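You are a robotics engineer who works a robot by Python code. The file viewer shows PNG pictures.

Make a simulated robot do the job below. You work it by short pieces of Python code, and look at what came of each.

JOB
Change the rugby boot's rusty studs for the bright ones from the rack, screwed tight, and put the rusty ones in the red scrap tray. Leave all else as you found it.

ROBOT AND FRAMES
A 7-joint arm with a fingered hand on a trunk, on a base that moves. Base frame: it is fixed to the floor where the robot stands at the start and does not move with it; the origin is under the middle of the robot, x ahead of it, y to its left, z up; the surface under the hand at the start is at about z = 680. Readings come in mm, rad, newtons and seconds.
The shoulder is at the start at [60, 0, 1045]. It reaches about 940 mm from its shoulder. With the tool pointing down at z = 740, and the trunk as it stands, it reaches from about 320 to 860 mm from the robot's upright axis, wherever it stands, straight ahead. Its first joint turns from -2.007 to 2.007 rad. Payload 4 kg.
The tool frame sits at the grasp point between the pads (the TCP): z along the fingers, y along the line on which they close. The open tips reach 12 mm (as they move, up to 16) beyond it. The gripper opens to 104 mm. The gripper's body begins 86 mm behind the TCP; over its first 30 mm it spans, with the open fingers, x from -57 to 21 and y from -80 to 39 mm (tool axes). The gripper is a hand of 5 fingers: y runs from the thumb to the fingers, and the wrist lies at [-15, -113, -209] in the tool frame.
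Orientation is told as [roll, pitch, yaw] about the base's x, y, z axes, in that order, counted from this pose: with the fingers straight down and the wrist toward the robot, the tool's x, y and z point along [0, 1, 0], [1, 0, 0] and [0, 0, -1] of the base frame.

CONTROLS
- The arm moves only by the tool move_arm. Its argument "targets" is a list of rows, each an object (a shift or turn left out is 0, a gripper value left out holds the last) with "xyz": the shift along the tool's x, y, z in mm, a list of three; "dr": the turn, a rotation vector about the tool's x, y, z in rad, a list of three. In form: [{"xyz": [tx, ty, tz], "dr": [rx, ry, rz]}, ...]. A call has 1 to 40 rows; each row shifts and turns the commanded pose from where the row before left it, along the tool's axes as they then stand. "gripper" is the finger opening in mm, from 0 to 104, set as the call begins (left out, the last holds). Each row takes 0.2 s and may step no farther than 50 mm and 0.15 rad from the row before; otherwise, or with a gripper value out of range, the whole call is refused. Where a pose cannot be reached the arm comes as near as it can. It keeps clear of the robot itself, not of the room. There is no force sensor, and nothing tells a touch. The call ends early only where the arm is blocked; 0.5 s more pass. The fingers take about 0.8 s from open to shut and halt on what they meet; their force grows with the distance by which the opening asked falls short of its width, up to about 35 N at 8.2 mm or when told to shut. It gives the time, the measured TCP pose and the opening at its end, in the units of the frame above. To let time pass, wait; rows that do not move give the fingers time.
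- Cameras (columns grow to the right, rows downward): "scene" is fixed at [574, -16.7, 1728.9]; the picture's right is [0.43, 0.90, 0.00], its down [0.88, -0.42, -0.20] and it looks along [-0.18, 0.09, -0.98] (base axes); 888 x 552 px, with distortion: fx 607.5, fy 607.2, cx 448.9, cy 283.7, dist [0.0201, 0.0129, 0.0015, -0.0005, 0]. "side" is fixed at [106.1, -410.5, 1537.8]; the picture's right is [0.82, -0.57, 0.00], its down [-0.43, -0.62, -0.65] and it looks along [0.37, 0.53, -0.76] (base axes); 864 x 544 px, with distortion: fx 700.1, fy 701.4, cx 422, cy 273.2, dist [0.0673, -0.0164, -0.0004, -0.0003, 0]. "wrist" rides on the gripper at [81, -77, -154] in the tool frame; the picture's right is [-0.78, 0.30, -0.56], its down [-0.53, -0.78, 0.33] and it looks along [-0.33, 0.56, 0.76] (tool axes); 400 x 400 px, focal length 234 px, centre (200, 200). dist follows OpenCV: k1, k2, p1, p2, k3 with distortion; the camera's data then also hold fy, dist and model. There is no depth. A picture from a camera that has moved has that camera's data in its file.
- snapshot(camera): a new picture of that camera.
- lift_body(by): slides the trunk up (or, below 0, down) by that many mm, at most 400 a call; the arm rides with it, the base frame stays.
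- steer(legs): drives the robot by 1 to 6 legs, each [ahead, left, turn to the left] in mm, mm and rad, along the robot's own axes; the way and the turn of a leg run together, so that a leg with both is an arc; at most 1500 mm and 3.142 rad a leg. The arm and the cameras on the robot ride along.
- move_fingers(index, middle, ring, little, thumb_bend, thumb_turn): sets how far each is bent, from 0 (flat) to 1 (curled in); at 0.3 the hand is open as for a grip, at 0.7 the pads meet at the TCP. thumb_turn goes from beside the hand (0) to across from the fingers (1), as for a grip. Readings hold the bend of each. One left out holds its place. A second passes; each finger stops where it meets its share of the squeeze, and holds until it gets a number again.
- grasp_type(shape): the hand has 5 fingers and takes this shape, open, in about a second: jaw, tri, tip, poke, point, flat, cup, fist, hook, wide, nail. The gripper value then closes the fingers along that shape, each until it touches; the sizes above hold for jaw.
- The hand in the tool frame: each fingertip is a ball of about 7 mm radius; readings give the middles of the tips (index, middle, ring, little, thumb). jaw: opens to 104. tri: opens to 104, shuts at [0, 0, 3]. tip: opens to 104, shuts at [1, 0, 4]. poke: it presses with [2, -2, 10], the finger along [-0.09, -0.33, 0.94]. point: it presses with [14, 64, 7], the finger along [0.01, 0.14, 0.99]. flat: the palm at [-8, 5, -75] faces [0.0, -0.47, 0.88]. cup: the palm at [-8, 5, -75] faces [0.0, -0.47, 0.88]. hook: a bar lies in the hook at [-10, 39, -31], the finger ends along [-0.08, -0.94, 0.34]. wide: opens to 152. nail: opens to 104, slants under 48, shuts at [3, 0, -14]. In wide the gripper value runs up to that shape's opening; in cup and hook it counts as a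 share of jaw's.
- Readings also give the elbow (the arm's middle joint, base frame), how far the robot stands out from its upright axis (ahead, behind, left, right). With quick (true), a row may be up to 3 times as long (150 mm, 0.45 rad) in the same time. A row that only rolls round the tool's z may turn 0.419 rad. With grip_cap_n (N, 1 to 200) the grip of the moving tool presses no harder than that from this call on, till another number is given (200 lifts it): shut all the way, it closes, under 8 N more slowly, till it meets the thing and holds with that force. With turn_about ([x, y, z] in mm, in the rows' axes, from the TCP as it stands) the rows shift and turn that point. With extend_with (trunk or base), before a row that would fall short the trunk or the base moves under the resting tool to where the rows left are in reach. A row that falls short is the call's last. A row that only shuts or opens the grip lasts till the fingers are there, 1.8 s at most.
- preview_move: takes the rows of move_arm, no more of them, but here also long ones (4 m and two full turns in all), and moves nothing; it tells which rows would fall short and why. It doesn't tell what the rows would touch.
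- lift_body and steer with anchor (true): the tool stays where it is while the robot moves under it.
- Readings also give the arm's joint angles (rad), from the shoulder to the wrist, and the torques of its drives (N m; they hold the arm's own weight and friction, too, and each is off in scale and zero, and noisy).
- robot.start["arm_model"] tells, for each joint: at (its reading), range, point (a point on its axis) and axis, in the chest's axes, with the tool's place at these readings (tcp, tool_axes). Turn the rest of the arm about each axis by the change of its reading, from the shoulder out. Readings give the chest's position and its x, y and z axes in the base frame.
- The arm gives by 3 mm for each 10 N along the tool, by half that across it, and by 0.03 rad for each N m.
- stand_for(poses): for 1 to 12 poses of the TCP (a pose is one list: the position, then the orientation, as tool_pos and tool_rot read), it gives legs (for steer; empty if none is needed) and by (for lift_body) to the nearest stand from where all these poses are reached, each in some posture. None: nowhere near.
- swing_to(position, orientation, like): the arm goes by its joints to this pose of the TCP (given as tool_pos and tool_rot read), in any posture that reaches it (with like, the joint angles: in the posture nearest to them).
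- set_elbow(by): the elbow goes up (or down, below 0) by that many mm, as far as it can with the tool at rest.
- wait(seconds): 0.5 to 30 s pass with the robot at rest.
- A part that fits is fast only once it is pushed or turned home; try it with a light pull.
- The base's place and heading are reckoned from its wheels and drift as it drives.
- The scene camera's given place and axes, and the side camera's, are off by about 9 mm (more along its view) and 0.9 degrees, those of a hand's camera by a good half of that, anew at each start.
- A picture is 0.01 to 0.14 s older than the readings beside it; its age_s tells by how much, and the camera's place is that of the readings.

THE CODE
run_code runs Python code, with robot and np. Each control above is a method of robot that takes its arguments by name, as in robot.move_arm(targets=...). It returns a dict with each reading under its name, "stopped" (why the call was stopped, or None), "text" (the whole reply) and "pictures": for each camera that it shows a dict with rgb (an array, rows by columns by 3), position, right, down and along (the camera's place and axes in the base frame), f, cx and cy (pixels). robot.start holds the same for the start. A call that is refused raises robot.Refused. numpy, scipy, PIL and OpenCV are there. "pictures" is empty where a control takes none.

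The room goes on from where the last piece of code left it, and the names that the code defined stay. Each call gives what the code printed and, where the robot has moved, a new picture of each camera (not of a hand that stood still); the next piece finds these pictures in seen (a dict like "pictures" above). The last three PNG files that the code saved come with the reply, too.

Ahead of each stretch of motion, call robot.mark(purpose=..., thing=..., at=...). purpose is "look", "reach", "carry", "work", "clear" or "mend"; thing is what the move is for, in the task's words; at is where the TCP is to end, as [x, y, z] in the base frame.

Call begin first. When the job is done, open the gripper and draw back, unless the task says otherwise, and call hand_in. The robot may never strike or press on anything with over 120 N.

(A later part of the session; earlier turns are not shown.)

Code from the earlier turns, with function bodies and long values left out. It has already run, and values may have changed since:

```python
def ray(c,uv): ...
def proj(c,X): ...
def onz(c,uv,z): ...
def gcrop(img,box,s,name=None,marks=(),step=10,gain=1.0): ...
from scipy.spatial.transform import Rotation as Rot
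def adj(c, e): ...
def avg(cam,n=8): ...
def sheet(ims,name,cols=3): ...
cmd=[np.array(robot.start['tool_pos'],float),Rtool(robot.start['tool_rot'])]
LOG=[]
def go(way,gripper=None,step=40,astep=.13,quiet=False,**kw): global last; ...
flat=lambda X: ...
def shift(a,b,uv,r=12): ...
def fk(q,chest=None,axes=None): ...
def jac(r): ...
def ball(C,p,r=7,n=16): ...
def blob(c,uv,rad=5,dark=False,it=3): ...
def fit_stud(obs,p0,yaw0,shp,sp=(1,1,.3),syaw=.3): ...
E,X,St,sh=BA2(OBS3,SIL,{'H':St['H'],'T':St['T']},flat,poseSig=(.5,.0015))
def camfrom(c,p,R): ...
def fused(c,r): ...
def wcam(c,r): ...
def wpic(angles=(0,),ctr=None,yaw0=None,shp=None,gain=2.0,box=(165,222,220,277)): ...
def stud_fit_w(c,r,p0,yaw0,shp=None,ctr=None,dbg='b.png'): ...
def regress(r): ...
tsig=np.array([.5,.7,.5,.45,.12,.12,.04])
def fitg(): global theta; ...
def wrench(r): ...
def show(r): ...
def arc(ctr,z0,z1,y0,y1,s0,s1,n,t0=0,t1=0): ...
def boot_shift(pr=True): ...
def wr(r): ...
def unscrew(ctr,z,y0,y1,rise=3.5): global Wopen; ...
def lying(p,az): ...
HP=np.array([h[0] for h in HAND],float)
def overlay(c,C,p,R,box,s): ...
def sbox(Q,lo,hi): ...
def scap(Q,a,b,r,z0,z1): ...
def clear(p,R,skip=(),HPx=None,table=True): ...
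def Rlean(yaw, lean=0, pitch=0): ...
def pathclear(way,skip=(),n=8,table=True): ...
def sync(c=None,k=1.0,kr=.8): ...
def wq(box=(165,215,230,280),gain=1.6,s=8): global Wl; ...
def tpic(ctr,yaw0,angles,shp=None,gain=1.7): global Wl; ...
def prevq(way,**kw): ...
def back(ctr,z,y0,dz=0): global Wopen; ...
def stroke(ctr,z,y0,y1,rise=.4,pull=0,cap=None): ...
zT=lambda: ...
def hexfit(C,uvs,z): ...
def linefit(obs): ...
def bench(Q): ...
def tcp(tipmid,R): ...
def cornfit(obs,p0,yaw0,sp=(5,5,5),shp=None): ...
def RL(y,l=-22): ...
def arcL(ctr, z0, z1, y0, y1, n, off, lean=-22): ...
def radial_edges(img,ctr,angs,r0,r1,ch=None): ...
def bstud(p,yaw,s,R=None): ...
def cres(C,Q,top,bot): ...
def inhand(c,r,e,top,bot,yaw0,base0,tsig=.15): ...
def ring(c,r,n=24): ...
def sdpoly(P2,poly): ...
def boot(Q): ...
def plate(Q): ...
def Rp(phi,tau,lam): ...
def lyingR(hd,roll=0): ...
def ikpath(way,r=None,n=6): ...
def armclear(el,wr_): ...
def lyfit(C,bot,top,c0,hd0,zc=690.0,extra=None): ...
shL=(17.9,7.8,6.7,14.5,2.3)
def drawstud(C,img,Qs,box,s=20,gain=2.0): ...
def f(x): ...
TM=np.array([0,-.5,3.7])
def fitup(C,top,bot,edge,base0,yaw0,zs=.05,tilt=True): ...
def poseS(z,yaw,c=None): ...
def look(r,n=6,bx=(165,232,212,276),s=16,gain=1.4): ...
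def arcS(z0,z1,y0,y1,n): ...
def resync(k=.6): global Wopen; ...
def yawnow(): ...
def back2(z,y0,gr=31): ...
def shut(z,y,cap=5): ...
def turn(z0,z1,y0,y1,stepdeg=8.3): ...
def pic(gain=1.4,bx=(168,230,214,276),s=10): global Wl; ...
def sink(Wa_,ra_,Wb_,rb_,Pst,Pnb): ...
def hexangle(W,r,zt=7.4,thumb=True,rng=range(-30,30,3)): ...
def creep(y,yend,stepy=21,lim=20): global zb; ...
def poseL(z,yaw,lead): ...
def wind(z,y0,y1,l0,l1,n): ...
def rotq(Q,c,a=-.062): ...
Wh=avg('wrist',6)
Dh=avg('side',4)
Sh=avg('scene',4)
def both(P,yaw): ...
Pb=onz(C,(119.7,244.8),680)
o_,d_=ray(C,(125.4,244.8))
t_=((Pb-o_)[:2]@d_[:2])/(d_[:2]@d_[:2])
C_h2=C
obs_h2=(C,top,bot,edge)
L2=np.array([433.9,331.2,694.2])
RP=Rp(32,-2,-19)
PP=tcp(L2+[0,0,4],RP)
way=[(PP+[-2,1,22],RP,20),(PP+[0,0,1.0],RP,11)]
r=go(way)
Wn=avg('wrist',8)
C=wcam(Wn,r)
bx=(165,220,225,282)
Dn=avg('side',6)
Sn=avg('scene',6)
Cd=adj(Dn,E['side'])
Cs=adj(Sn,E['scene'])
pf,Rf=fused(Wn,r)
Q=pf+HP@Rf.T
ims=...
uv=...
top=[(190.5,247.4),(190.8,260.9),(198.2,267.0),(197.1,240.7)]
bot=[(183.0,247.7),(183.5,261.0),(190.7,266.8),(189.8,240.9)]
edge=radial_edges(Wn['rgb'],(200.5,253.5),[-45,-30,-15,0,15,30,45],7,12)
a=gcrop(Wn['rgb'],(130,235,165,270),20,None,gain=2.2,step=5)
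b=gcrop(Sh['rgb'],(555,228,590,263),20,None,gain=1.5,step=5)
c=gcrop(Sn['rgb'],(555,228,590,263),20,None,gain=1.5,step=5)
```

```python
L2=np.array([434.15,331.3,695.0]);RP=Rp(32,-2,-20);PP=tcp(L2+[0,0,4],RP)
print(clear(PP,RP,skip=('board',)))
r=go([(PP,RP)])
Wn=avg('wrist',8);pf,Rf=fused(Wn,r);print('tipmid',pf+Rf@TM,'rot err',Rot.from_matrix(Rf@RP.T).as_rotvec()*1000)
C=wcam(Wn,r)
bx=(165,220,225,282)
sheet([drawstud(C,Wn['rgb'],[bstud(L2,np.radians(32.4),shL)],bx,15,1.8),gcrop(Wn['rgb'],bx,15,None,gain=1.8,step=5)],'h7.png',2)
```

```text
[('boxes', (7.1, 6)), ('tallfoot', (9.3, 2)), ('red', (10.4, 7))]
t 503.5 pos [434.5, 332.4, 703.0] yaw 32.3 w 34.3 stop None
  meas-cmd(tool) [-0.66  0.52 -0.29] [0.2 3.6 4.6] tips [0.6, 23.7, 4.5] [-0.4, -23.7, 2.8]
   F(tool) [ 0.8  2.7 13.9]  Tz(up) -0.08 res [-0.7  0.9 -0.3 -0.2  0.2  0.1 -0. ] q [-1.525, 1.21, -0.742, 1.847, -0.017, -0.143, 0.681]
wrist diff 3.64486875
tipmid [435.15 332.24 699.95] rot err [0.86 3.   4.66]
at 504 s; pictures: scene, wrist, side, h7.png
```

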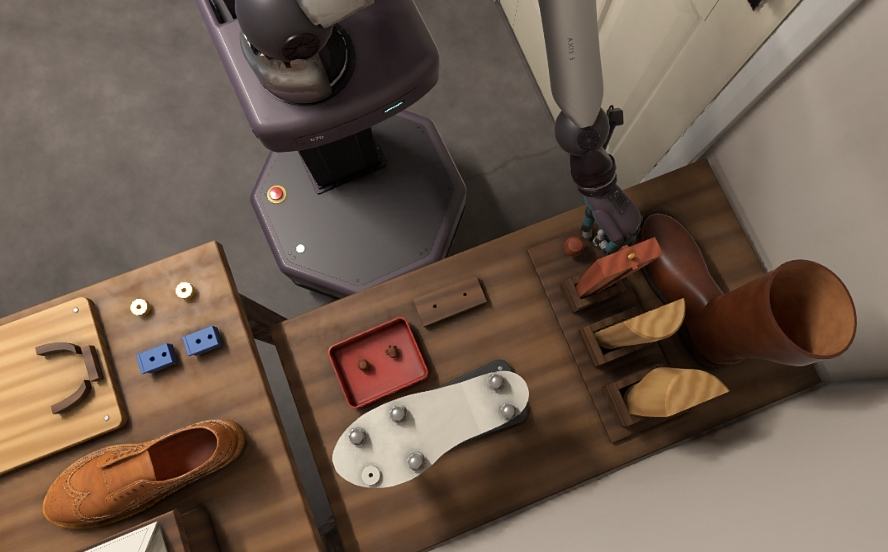

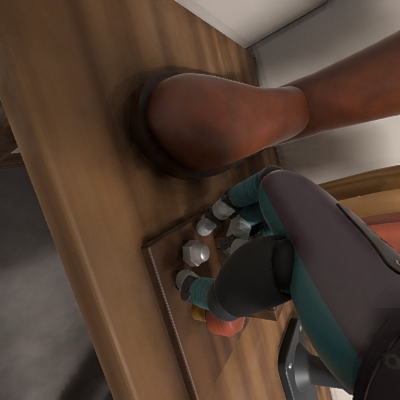

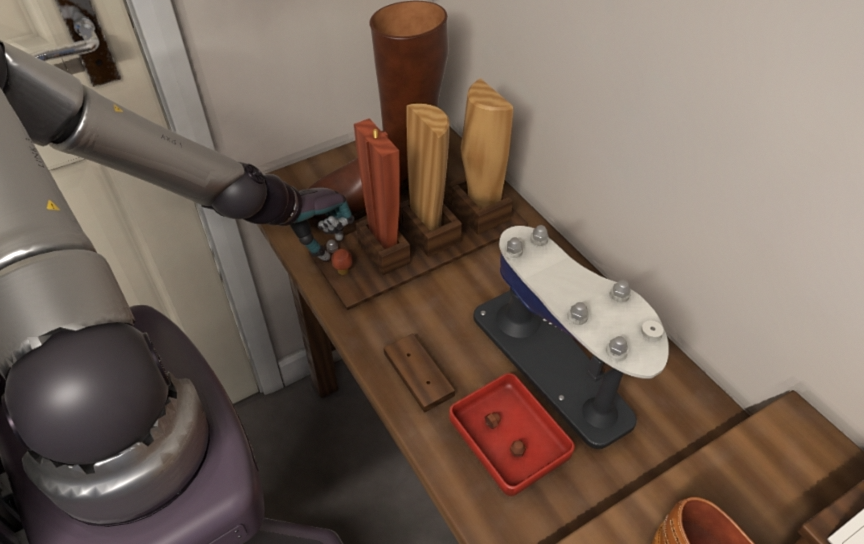

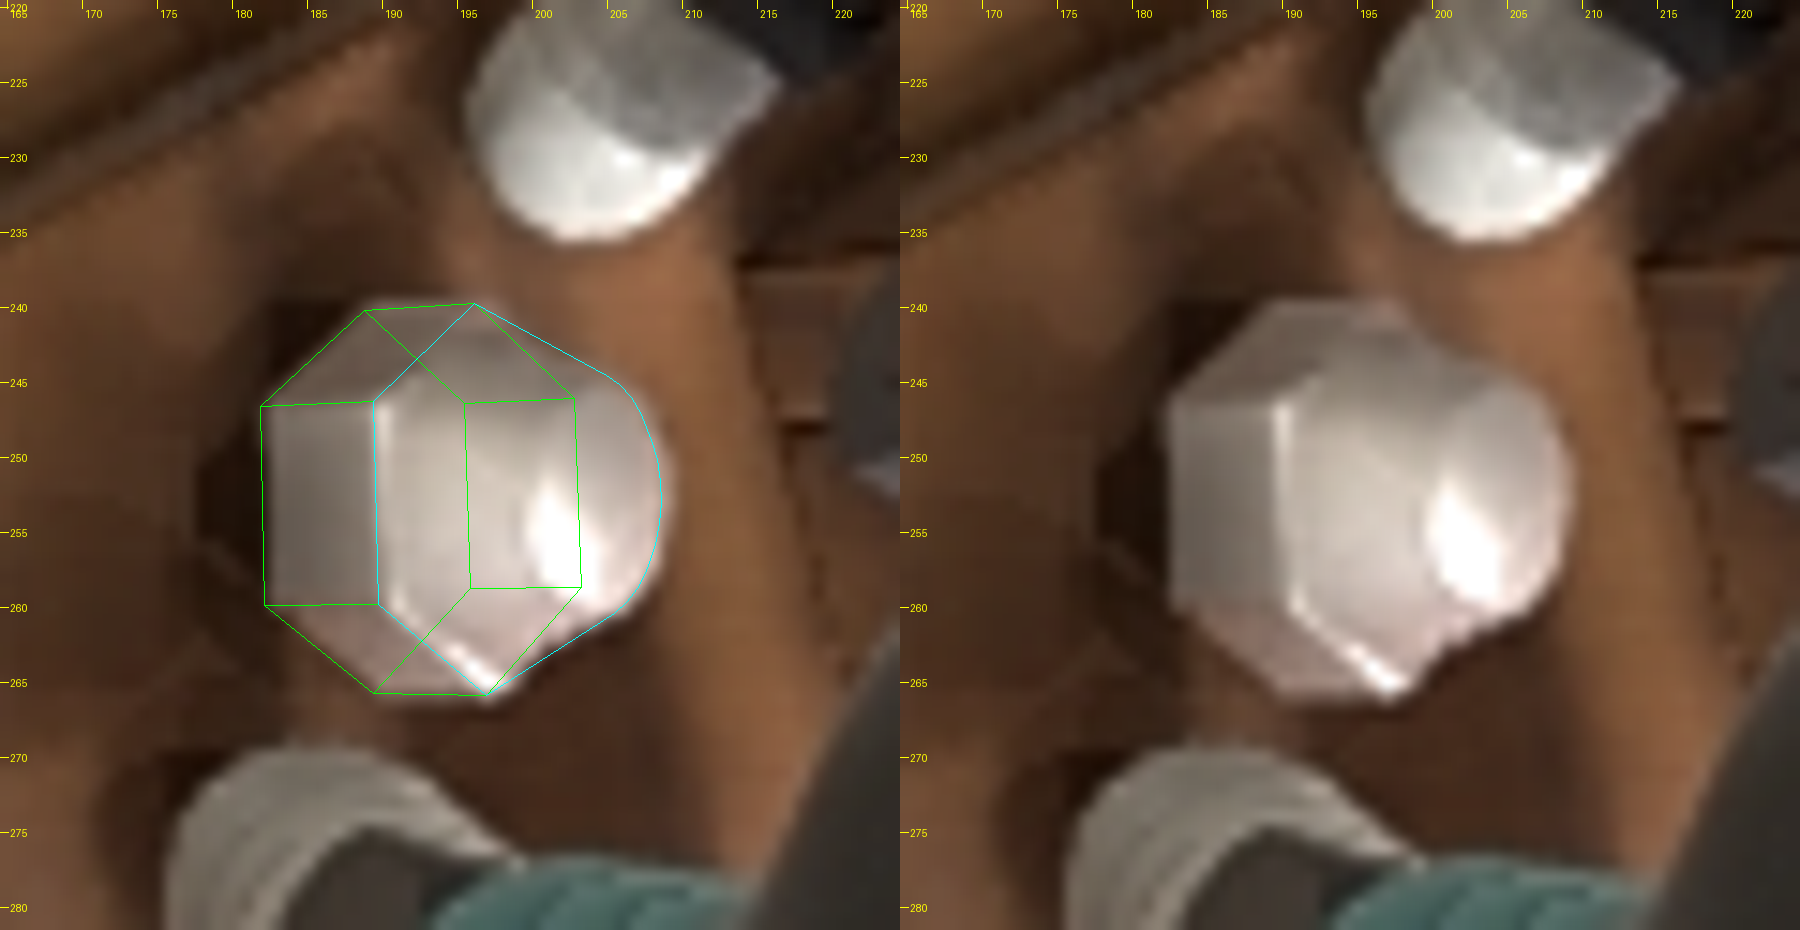

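```python
print(tsig)
rh=LOG[-3][2];r1=LOG[-2][2];r2=LOG[-1][2]
def resid(r): return np.array(r['joint torques'])-regress(r)@theta
for q_ in (rh,r1,r2): print(resid(q_).round(2))
d=resid(r2)-resid(rh)
J=jac(r2).T;pf,Rf=fused(Wn,r2)
for i,h in enumerate(HP):
    rr=Rf@h/1000;S_=np.array([[0,-rr[2],rr[1]],[rr[2],0,-rr[0]],[-rr[1],rr[0],0]])
    A=J@np.vstack([np.eye(3),S_]);F,res,_,_=np.linalg.lstsq(A/tsig[:,None],d/tsig,rcond=None)
    print(i,(pf+Rf@h).round(),F.round(1),np.round(res,1))
Dn=avg('side',6);Sn=avg('scene',6)
ims=[gcrop(Dn['rgb'],(295,190,385,280),10,None,gain=2.2,step=10),gcrop(Wn['rgb'],(160,150,290,280),7,None,gain=2.4,step=10)]
sheet(ims,'h8.png',2)
```

```text
[0.5  0.7  0.5  0.45 0.12 0.12 0.04]
[-0.5   0.97  0.53 -0.16  0.16 -0.13 -0.02]
[ 1.13  2.73  1.77  0.18  0.04  0.38 -0.04]
[ 1.6   6.06  1.74  1.54  0.07  0.93 -0.07]
0 [452. 343. 701.] [  4.7  -2.2 -11.1] [2.9]
1 [458. 356. 713.] [  5.1  -1.7 -10.9] [2.6]
2 [462. 368. 729.] [  5.4  -1.4 -10.5] [2.6]
3 [447. 373. 748.] [  5.4  -1.4 -10.3] [3.3]
4 [430. 374. 767.] [  5.5  -1.6 -10.3] [4.1]
5 [458. 350. 732.] [  4.9  -2.  -10.9] [2.2]
6 [462. 334. 742.] [  4.8  -2.5 -10.5] [10.9]
7 [465. 320. 755.] [ 4.8 -2.9 -9.2] [30.4]
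8 [439. 356. 774.] [  5.   -2.  -11.2] [2.4]
9 [445. 339. 785.] [  5.1  -2.1 -11.7] [14.7]
10 [445. 321. 797.] [  5.2  -2.4 -10.2] [44.9]
11 [426. 337. 749.] [  4.3  -3.  -11. ] [3.5]
12 [430. 325. 763.] [  4.   -3.6 -10.1] [12.]
13 [434. 316. 772.] [ 4.1 -3.9 -8.9] [25.9]
14 [414. 314. 811.] [ 4.1 -3.9 -8.9] [45.5]
15 [383. 305. 830.] [ 2.9 -5.5 -7.2] [51.3]
16 [415. 341. 795.] [  4.4  -2.9 -11.6] [6.6]
17 [380. 329. 815.] [  3.3  -4.5 -11.2] [13.1]
18 [396. 353. 790.] [  4.9  -2.7 -11.2] [5.9]
19 [349. 321. 842.] [  2.3  -6.  -10.9] [27.6]
20 [322. 318. 875.] [  2.3  -6.2 -11.4] [54.4]
21 [303. 318. 901.] [  4.1  -4.  -13.1] [80.7]
22 [419. 322. 700.] [  3.3  -3.  -11.4] [8.2]
23 [406. 322. 719.] [  3.2  -3.2 -11.4] [9.9]
24 [390. 323. 744.] [  3.   -3.5 -11.4] [12.6]
25 [375. 327. 769.] [  3.   -3.6 -11.6] [16.6]
26 [362. 330. 793.] [  3.3  -3.8 -11.7] [20.]
27 [288. 401. 828.] [  8.3   2.8 -13.1] [30.3]
28 [297. 379. 835.] [  8.9   2.1 -14.3] [35.6]
29 [305. 359. 848.] [  8.4   0.5 -14.6] [42.2]
side diff 0.838915412808642
scene diff 0.7992210960960962
at 504 s; pictures: h8.png
```

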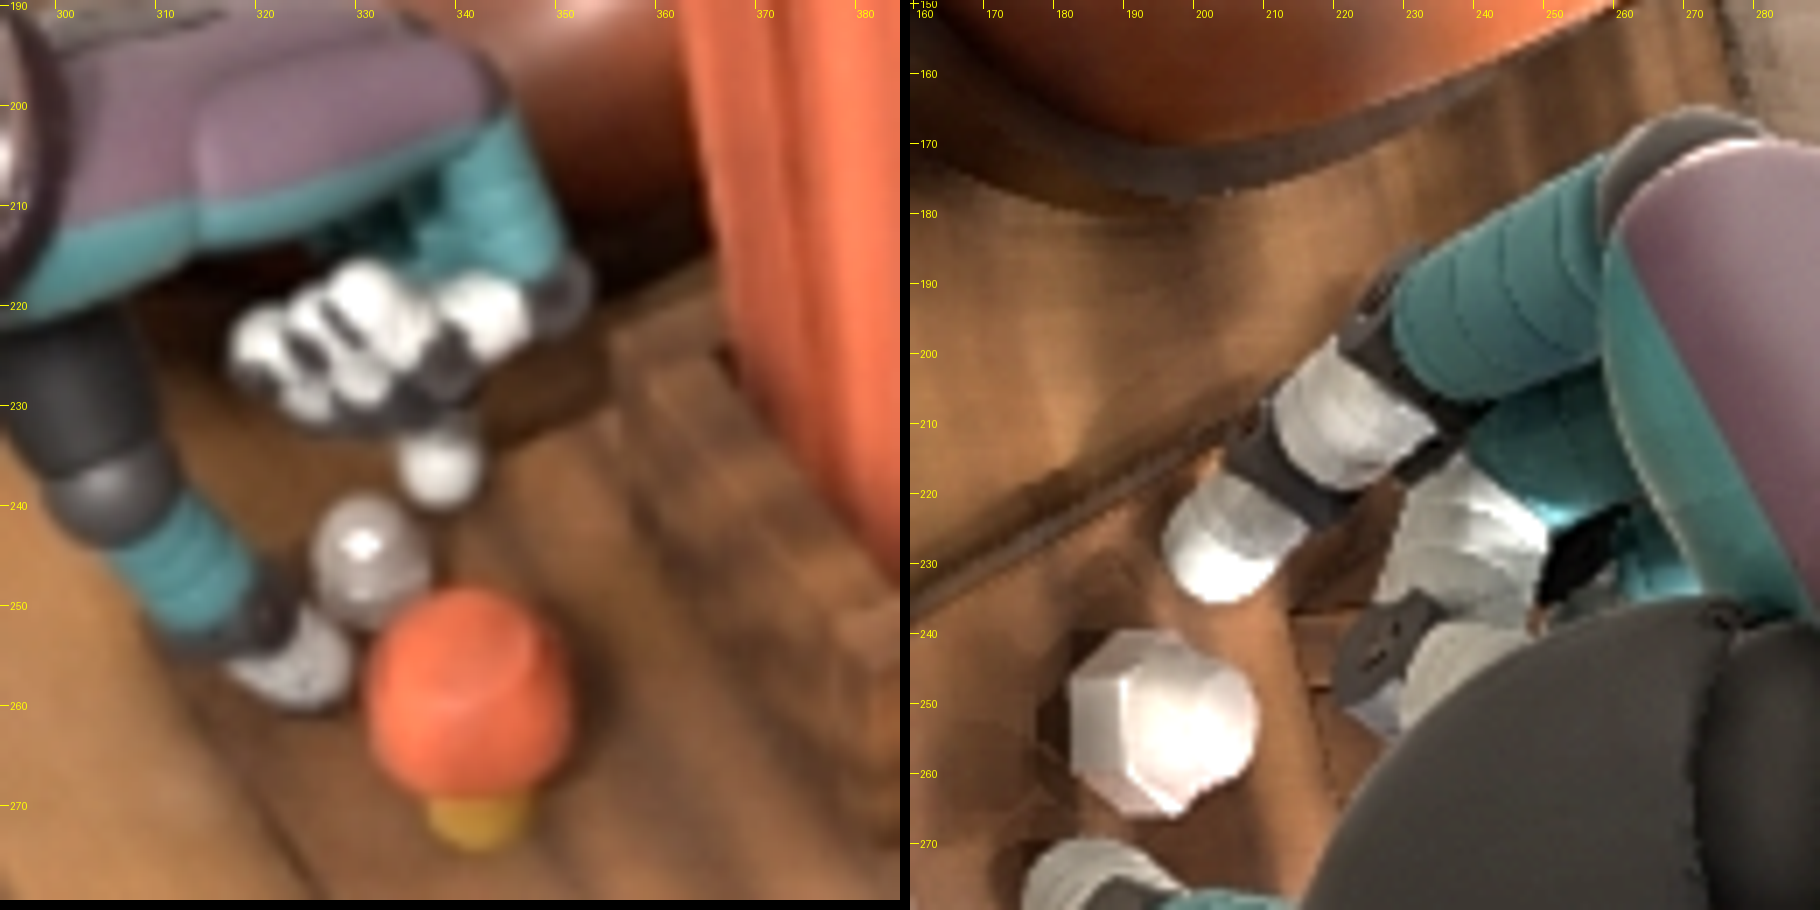

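```python
for q_ in (rh,r1,r2): print(q_['bend'],q_['fingertips'],q_['gripper_width'])
Cd=adj(Dh,E['side']);Cs=adj(Sh,E['scene']);Cw=wcam(Wn,r2)
for z in (715,720,725,730,735,740): print(z,onz(Cd,(355,222),z).round(1),onz(Cd,(379,251),z).round(1),onz(Cs,(564,281),z).round(1))
print([ (l[2]['gripper_width'],l[2]['fingertips'][0],l[2]['fingertips'][4]) for l in LOG if 30<l[2]['gripper_width']<38][-25:])
sheet([gcrop(Dh['rgb'],(330,200,420,290),10,None,gain=2.6,step=10),gcrop(Wh['rgb'],(160,190,260,290),9,None,gain=2.6,step=10)],'h9.png',2)
```

```text
[0.57, 0.93, 0.95, 0.96, 0.55, 1.0] [[0.6, 23.7, 4.5], [-8.5, -4.1, -47.2], [-24.7, -6.4, -55.4], [-36.2, -8.0, -62.5], [-0.2, -24.9, 1.5]] 36.3
[0.57, 0.93, 0.95, 0.96, 0.55, 1.0] [[0.6, 23.7, 4.5], [-8.5, -4.1, -47.2], [-24.7, -6.4, -55.4], [-36.2, -8.0, -62.5], [-0.2, -24.9, 1.5]] 36.6
[0.57, 0.93, 0.95, 0.96, 0.57, 1.0] [[0.6, 23.7, 4.5], [-8.5, -4.1, -47.2], [-24.7, -6.4, -55.4], [-36.2, -8.0, -62.5], [-0.4, -23.7, 2.8]] 34.3
715 [485.9 344.5 715. ] [483.3 266.4 715. ] [470.8 242.9 715. ]
720 [483.6 340.  720. ] [481.  262.3 720. ] [471.3 241.6 720. ]
725 [481.3 335.5 725. ] [478.8 258.3 725. ] [471.8 240.2 725. ]
730 [479.1 331.  730. ] [476.5 254.3 730. ] [472.3 238.9 730. ]
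735 [476.8 326.5 735. ] [474.2 250.2 735. ] [472.7 237.6 735. ]
740 [474.5 322.  740. ] [472.  246.2 740. ] [473.2 236.3 740. ]
[(33.5, [-0.3, 23.7, 3.5], [0.4, -24.5, 3.0]), (34.0, [0.0, 22.8, 3.5], [-0.1, -24.7, 4.0]), (33.1, [-0.2, 23.8, 4.0], [-0.5, -24.3, 2.9]), (35.7, [-0.2, 23.8, 4.0], [-9.1, -28.8, 2.3]), (33.7, [-0.2, 23.8, 4.0], [0.2, -25.0, 2.8]), (33.7, [-0.2, 23.8, 4.0], [-1.2, -25.1, 3.2]), (32.9, [0.4, 24.6, 3.4], [-0.1, -25.2, 3.4]), (35.3, [0.5, 26.5, 4.1], [-0.1, -25.2, 3.0]), (32.8, [-0.1, 24.1, 3.9], [-0.1, -25.2, 3.0]), (33.3, [-0.7, 23.7, 4.7], [0.2, -23.9, 2.7]), (32.6, [-0.7, 23.7, 4.7], [-0.3, -22.6, 3.7]), (30.9, [-0.3, 23.5, 4.3], [-0.7, -23.8, 2.9]), (30.5, [-0.4, 23.8, 3.8], [0.1, -23.7, 3.1]), (32.0, [0.1, 23.3, 4.1], [0.1, -24.1, 3.4]), (30.2, [0.6, 21.8, 3.9], [0.7, -24.5, 3.2]), (30.9, [-0.3, 23.1, 4.1], [-0.2, -23.9, 2.5]), (32.3, [-0.1, 23.2, 3.5], [0.1, -24.0, 2.7]), (30.8, [-0.3, 22.5, 3.5], [0.2, -24.0, 3.5]), (31.1, [0.1, 21.8, 4.1], [-0.3, -23.6, 2.5]), (30.5, [0.4, 22.5, 3.5], [-0.4, -23.7, 2.4]), (30.3, [-0.4, 22.9, 3.3], [0.1, -23.1, 2.8]), (36.3, [0.6, 23.7, 4.5], [-0.2, -24.9, 1.5]), (36.3, [0.6, 23.7, 4.5], [-0.2, -24.9, 1.5]), (36.6, [0.6, 23.7, 4.5], [-0.2, -24.9, 1.5]), (34.3, [0.6, 23.7, 4.5], [-0.4, -23.7, 2.8])]
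at 504 s; pictures: h9.png
```

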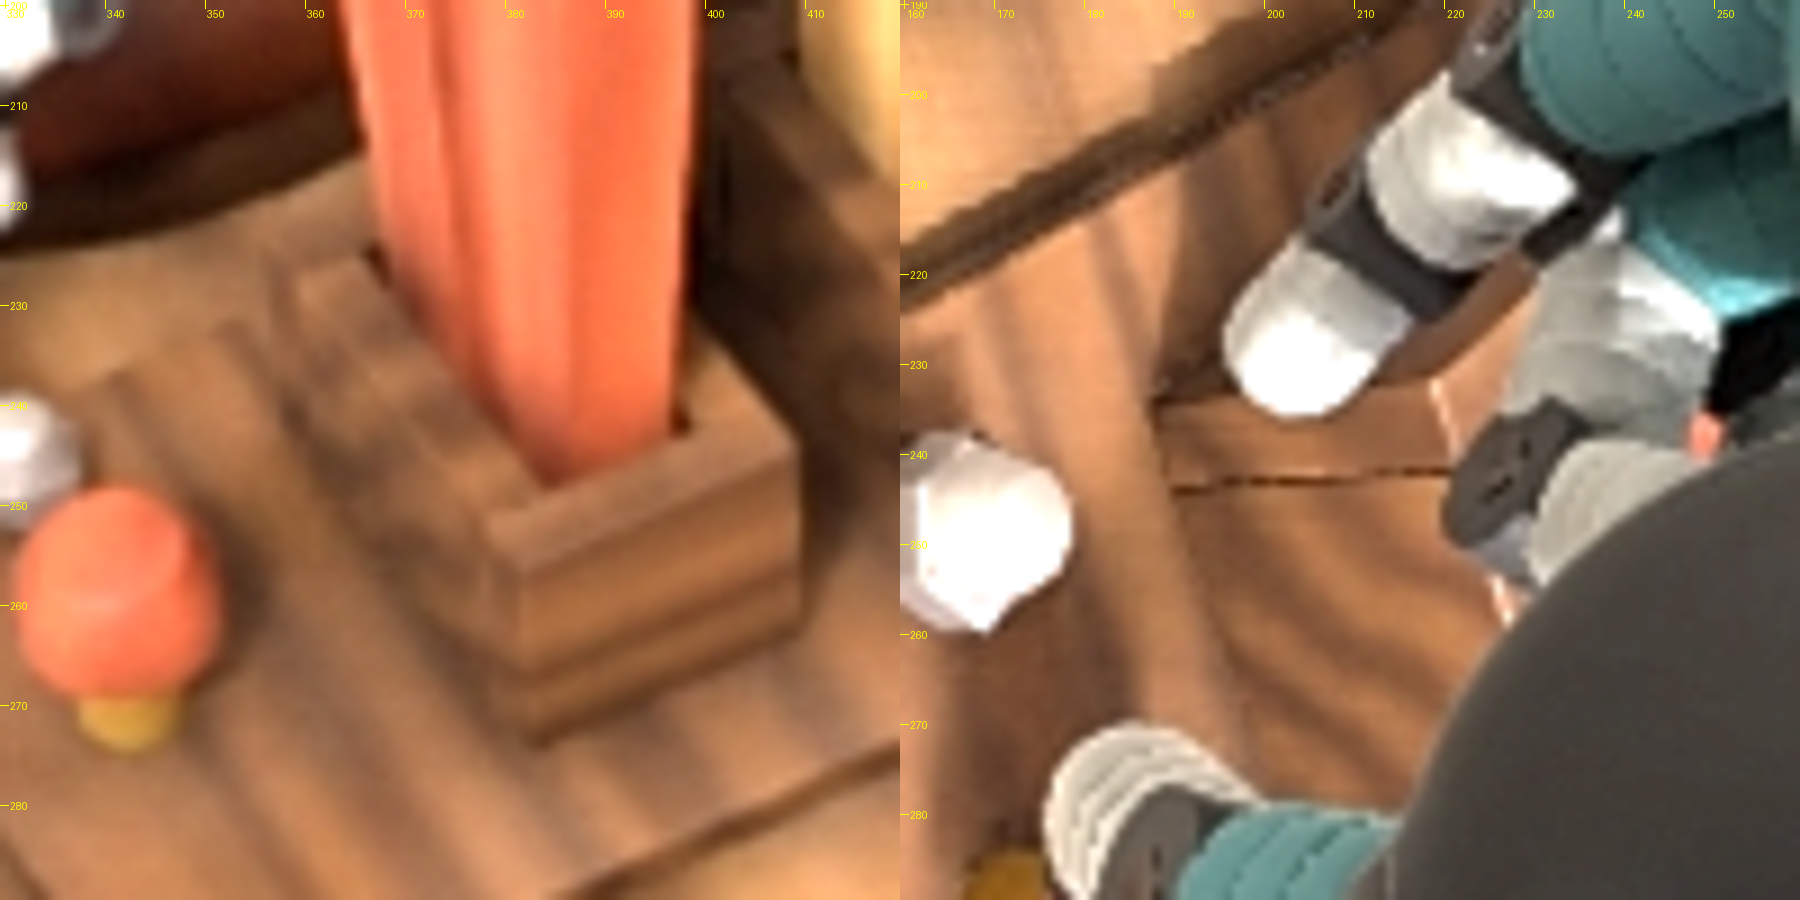

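```python
Pb=onz(C_h2,(187.8,234.3),689);o_,d_=ray(C_h2,(218.5,232.3));t_=((Pb-o_)[:2]@d_[:2])/(d_[:2]@d_[:2]);Pt=o_+t_*d_;print(Pb,Pt)
pf,Rf=fused(Wn,r2);print('corner in tool',Rf.T@(Pt-pf))
Cw=wcam(Wn,r2);Cd=adj(Dn,E['side']);Cs=adj(Sn,E['scene'])
print(proj(Cd,Pt),proj(Cw,Pt))
for i in (5,6,7): print(i,(pf+Rf@HP[i]).round(1),np.linalg.norm(pf+Rf@HP[i]-Pt).round(1))
sheet([gcrop(Dn['rgb'],(325,195,375,245),18,None,gain=2.2,step=5,marks=proj(Cd,np.vstack([Pt,pf+HP[5:8]@Rf.T]))),gcrop(Wn['rgb'],(205,185,295,275),10,None,gain=2.4,step=10,marks=proj(Cw,np.vstack([Pt,pf+HP[5:8]@Rf.T])))],'h10.png',2)
```

```text
[481.59 322.57 689.  ] [481.15 321.61 732.23]
corner in tool [-42.14  33.77 -14.21]
[[359.   223.86]] [[252.86 235.46]]
5 [457.9 349.6 731.6] 36.4
6 [462.3 334.4 742.2] 24.9
7 [464.8 320.3 755.4] 28.4
at 504 s; pictures: h10.png
```

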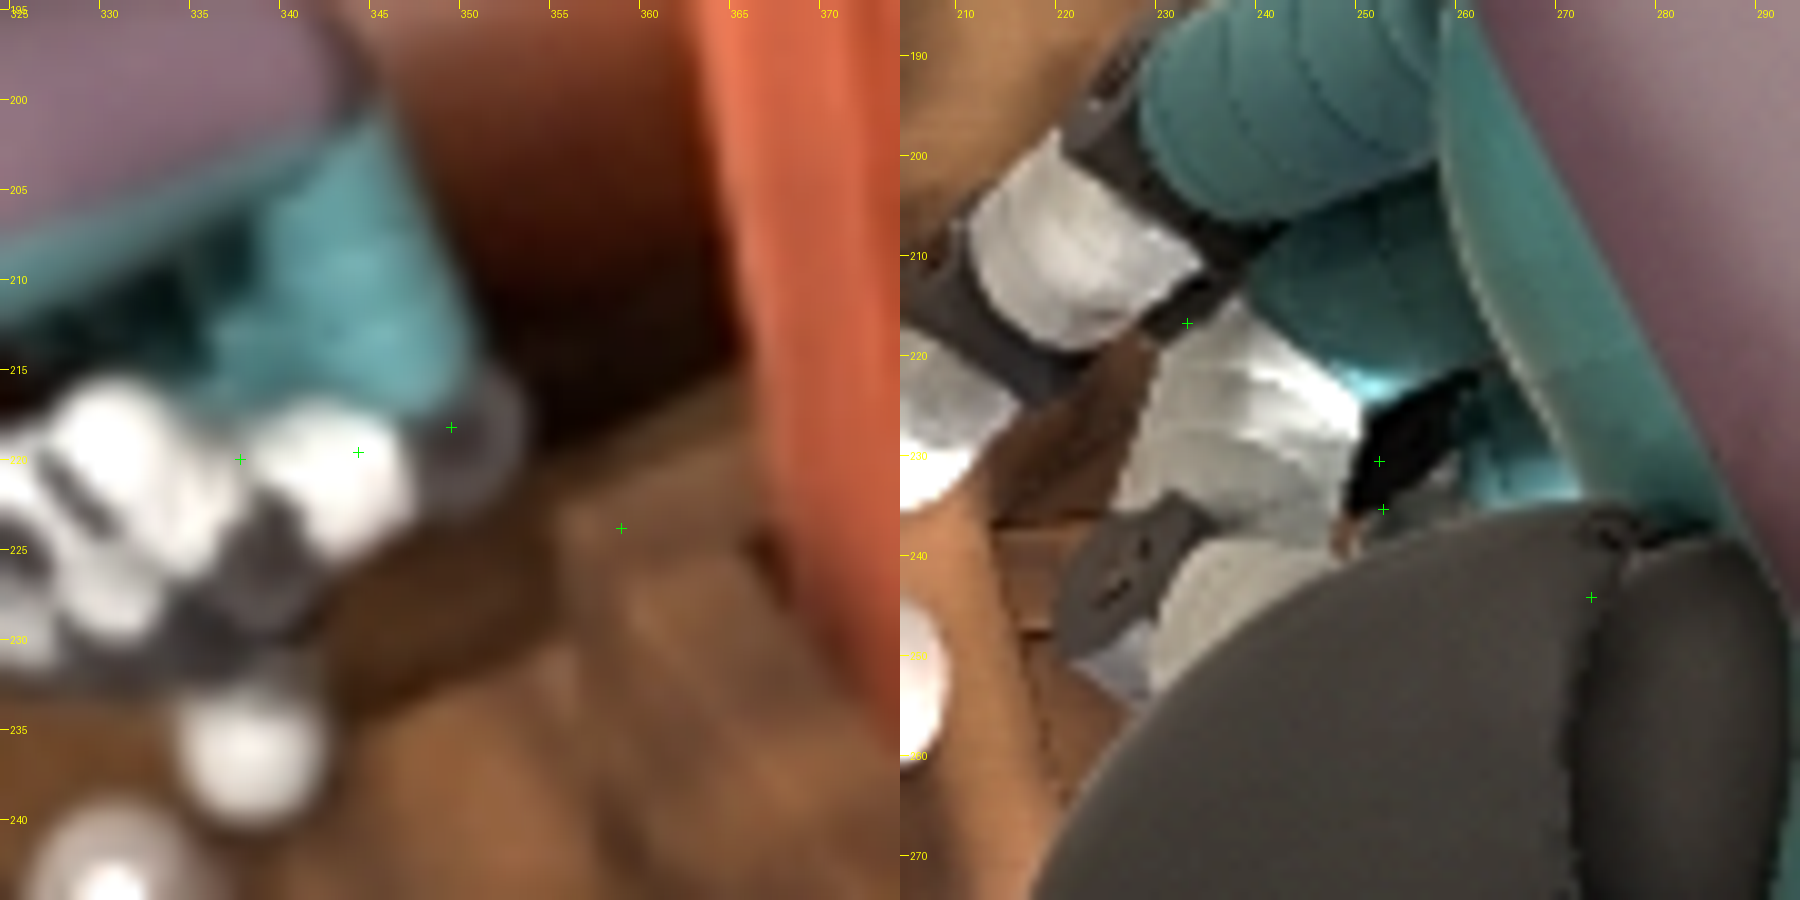

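```python
def st(r,n=6):
    W=avg('wrist',n);pf,Rf=fused(W,r);F,Tz=wr(r)
    print('tipmid',(pf+Rf@TM).round(2),'F base',(Rf@F).round(1),'tips',r['fingertips'][0],r['fingertips'][4],'w',r['gripper_width']);return W,pf,Rf
r=go([(cmd[0]+[-.7,-.6,2.6],cmd[1])],quiet=True)
Wn,pf,Rf=st(r);C=wcam(Wn,r)
L2=np.array([433.8,331.5,695.3])
print('stud base+4 in tool, from tipmid',(Rf.T@(L2+[0,0,4]-pf)-TM).round(2))
sheet([drawstud(C,Wn['rgb'],[bstud(L2,np.radians(32.4),shL)],(165,215,225,292),13,1.8),gcrop(Wn['rgb'],(165,215,225,292),13,None,gain=1.8,step=5)],'h11.png',2)
```

```text
wrist diff 1.8954791666666666
tipmid [433.94 330.16 700.3 ] F base [ 0.4 -0.8 -3.7] tips [0.6, 23.7, 4.5] [1.1, -22.8, 2.8] w 33.5
stud base+4 in tool, from tipmid [1.49 0.56 0.55]
at 504 s; pictures: scene, wrist, side, h11.png
```

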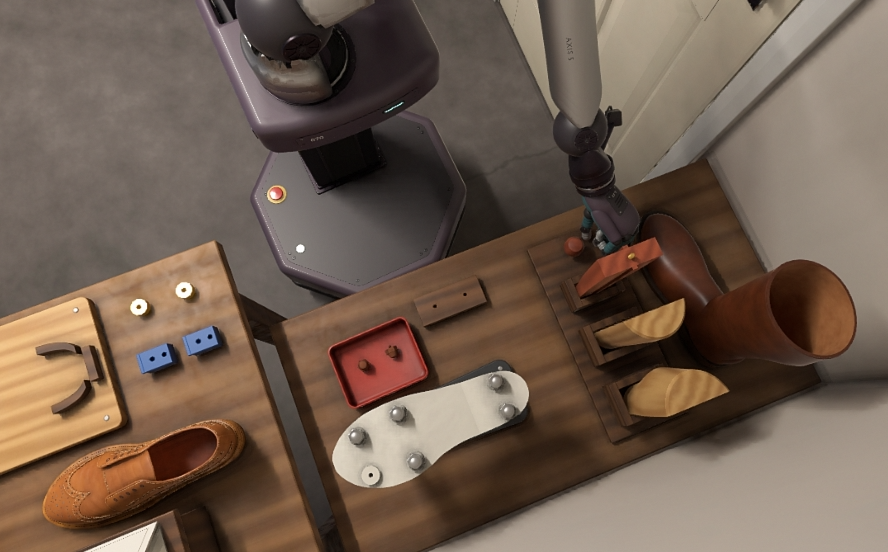

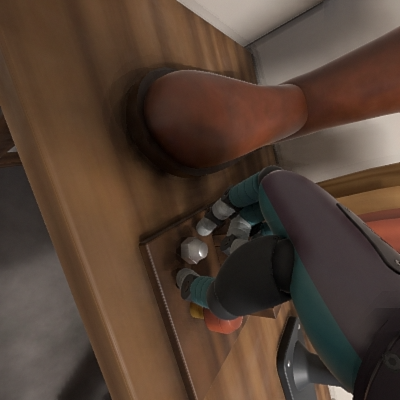

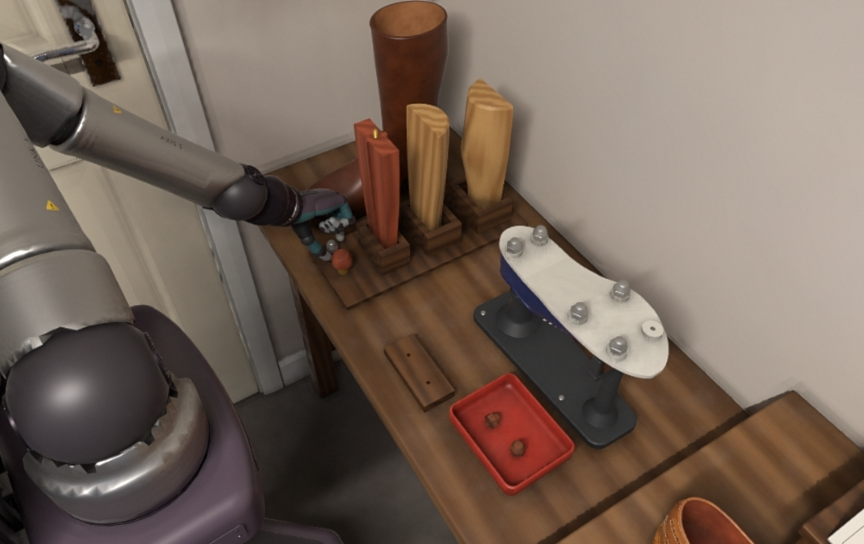

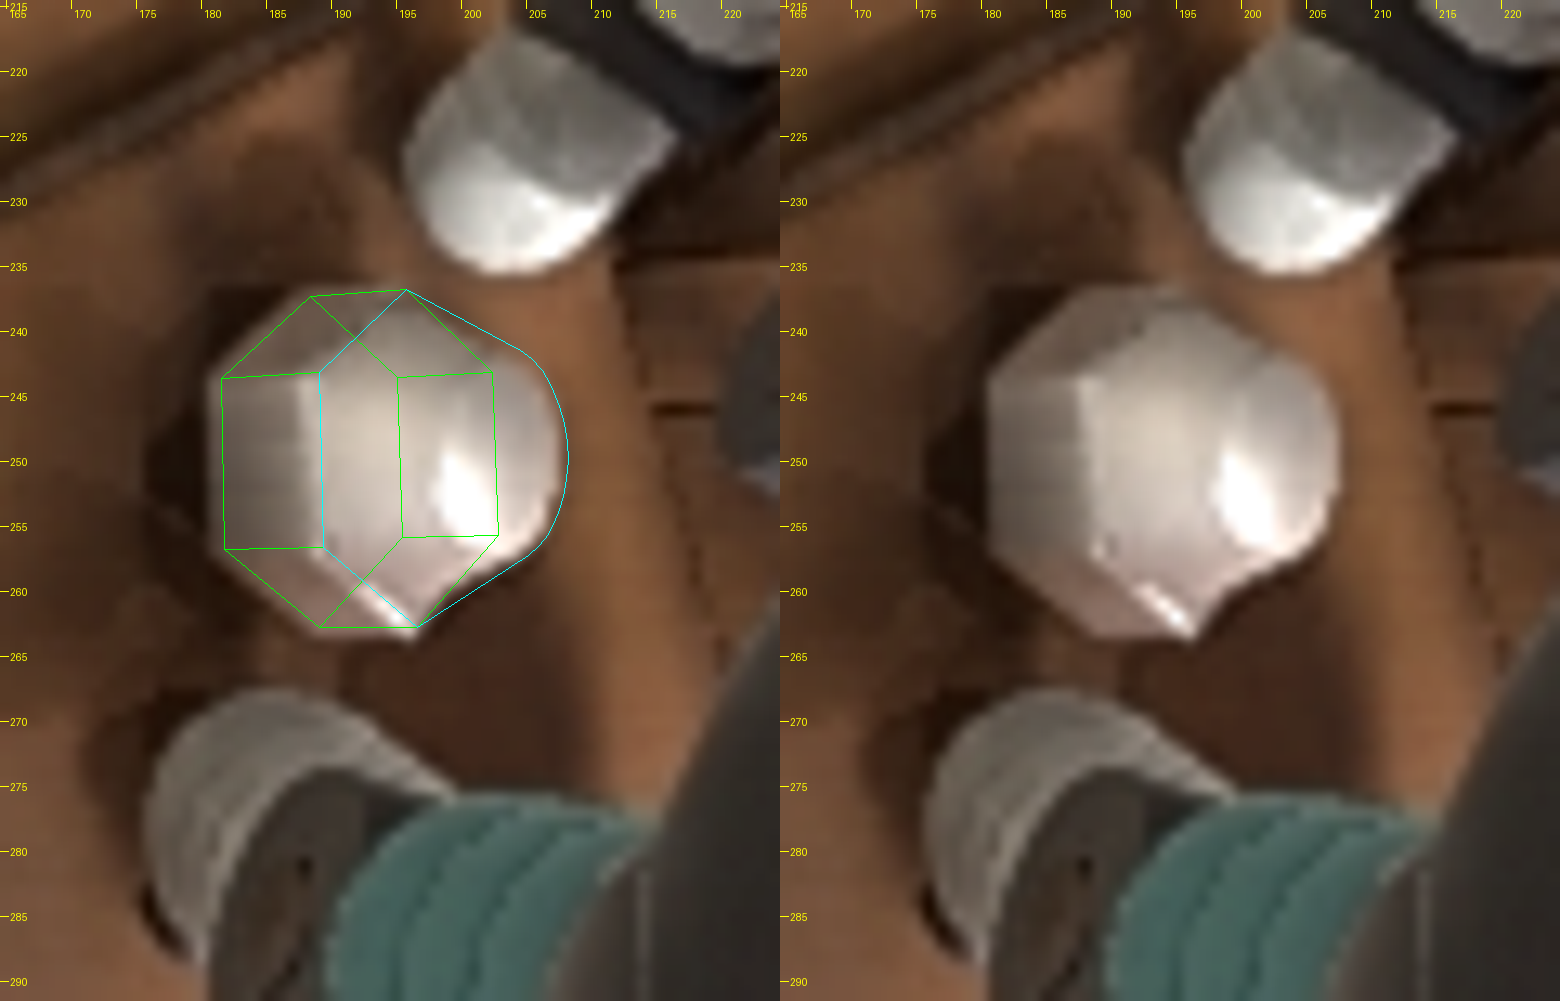

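```python
P=onz(C,(176,285),689);print(P,proj(C_h2,P),proj(Cs,P))
sheet([gcrop(Wh['rgb'],(140,255,210,325),11,None,gain=2.4,step=10,marks=proj(C_h2,P)),gcrop(Wn['rgb'],(160,255,230,325),11,None,gain=2.4,step=10),gcrop(Sh['rgb'],(570,215,610,255),19,None,gain=2.4,step=10,marks=proj(Cs,P))],'h12.png',3)
```

```text
[413.12 312.08 689.  ] [[152.87 277.16]] [[581.24 237.77]]
at 504 s; pictures: none, as the robot has not moved
```

View /workdir/runs/start0/h12.png

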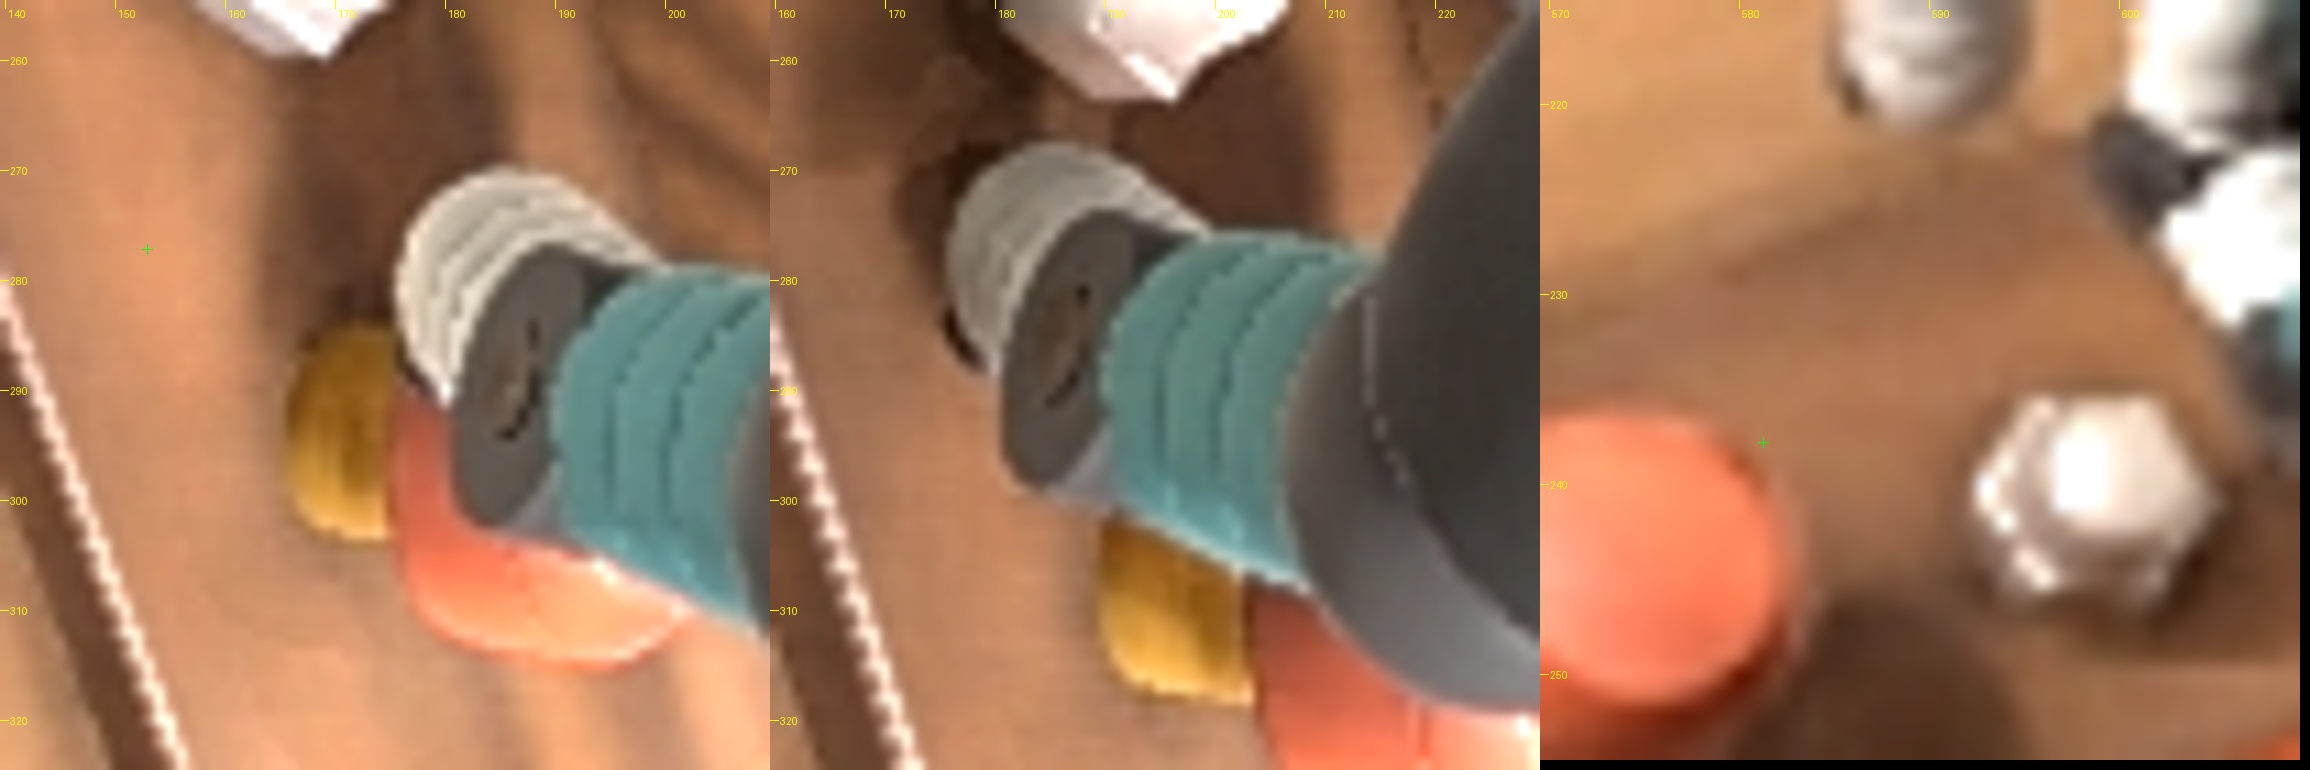

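```python
Rn=cmd[1]@Rot.from_rotvec([np.radians(1.5),0,0]).as_matrix()
tm=cmd[0]+cmd[1]@TM
r=go([(tcp(tm+Rn[:,0]*.5+[0,0,.5],Rn),Rn)],quiet=True)
Wn,pf,Rf=st(r);C=wcam(Wn,r)
print('stud base+4 in tool, from tipmid',(Rf.T@(L2+[0,0,4]-pf)-TM).round(2))
sheet([drawstud(C,Wn['rgb'],[bstud(L2,np.radians(32.4),shL)],(165,215,225,292),13,1.8),gcrop(Wn['rgb'],(165,215,225,292),13,None,gain=1.8,step=5)],'h13.png',2)
```

```text
wrist diff 1.1642458333333334
tipmid [434.21 329.11 700.29] F base [ 0.2  0.2 -0.4] tips [0.6, 23.7, 4.5] [-0.5, -25.2, 2.5] w 34.7
stud base+4 in tool, from tipmid [2.46 0.9  0.16]
at 505 s; pictures: scene, wrist, side, h13.png
```

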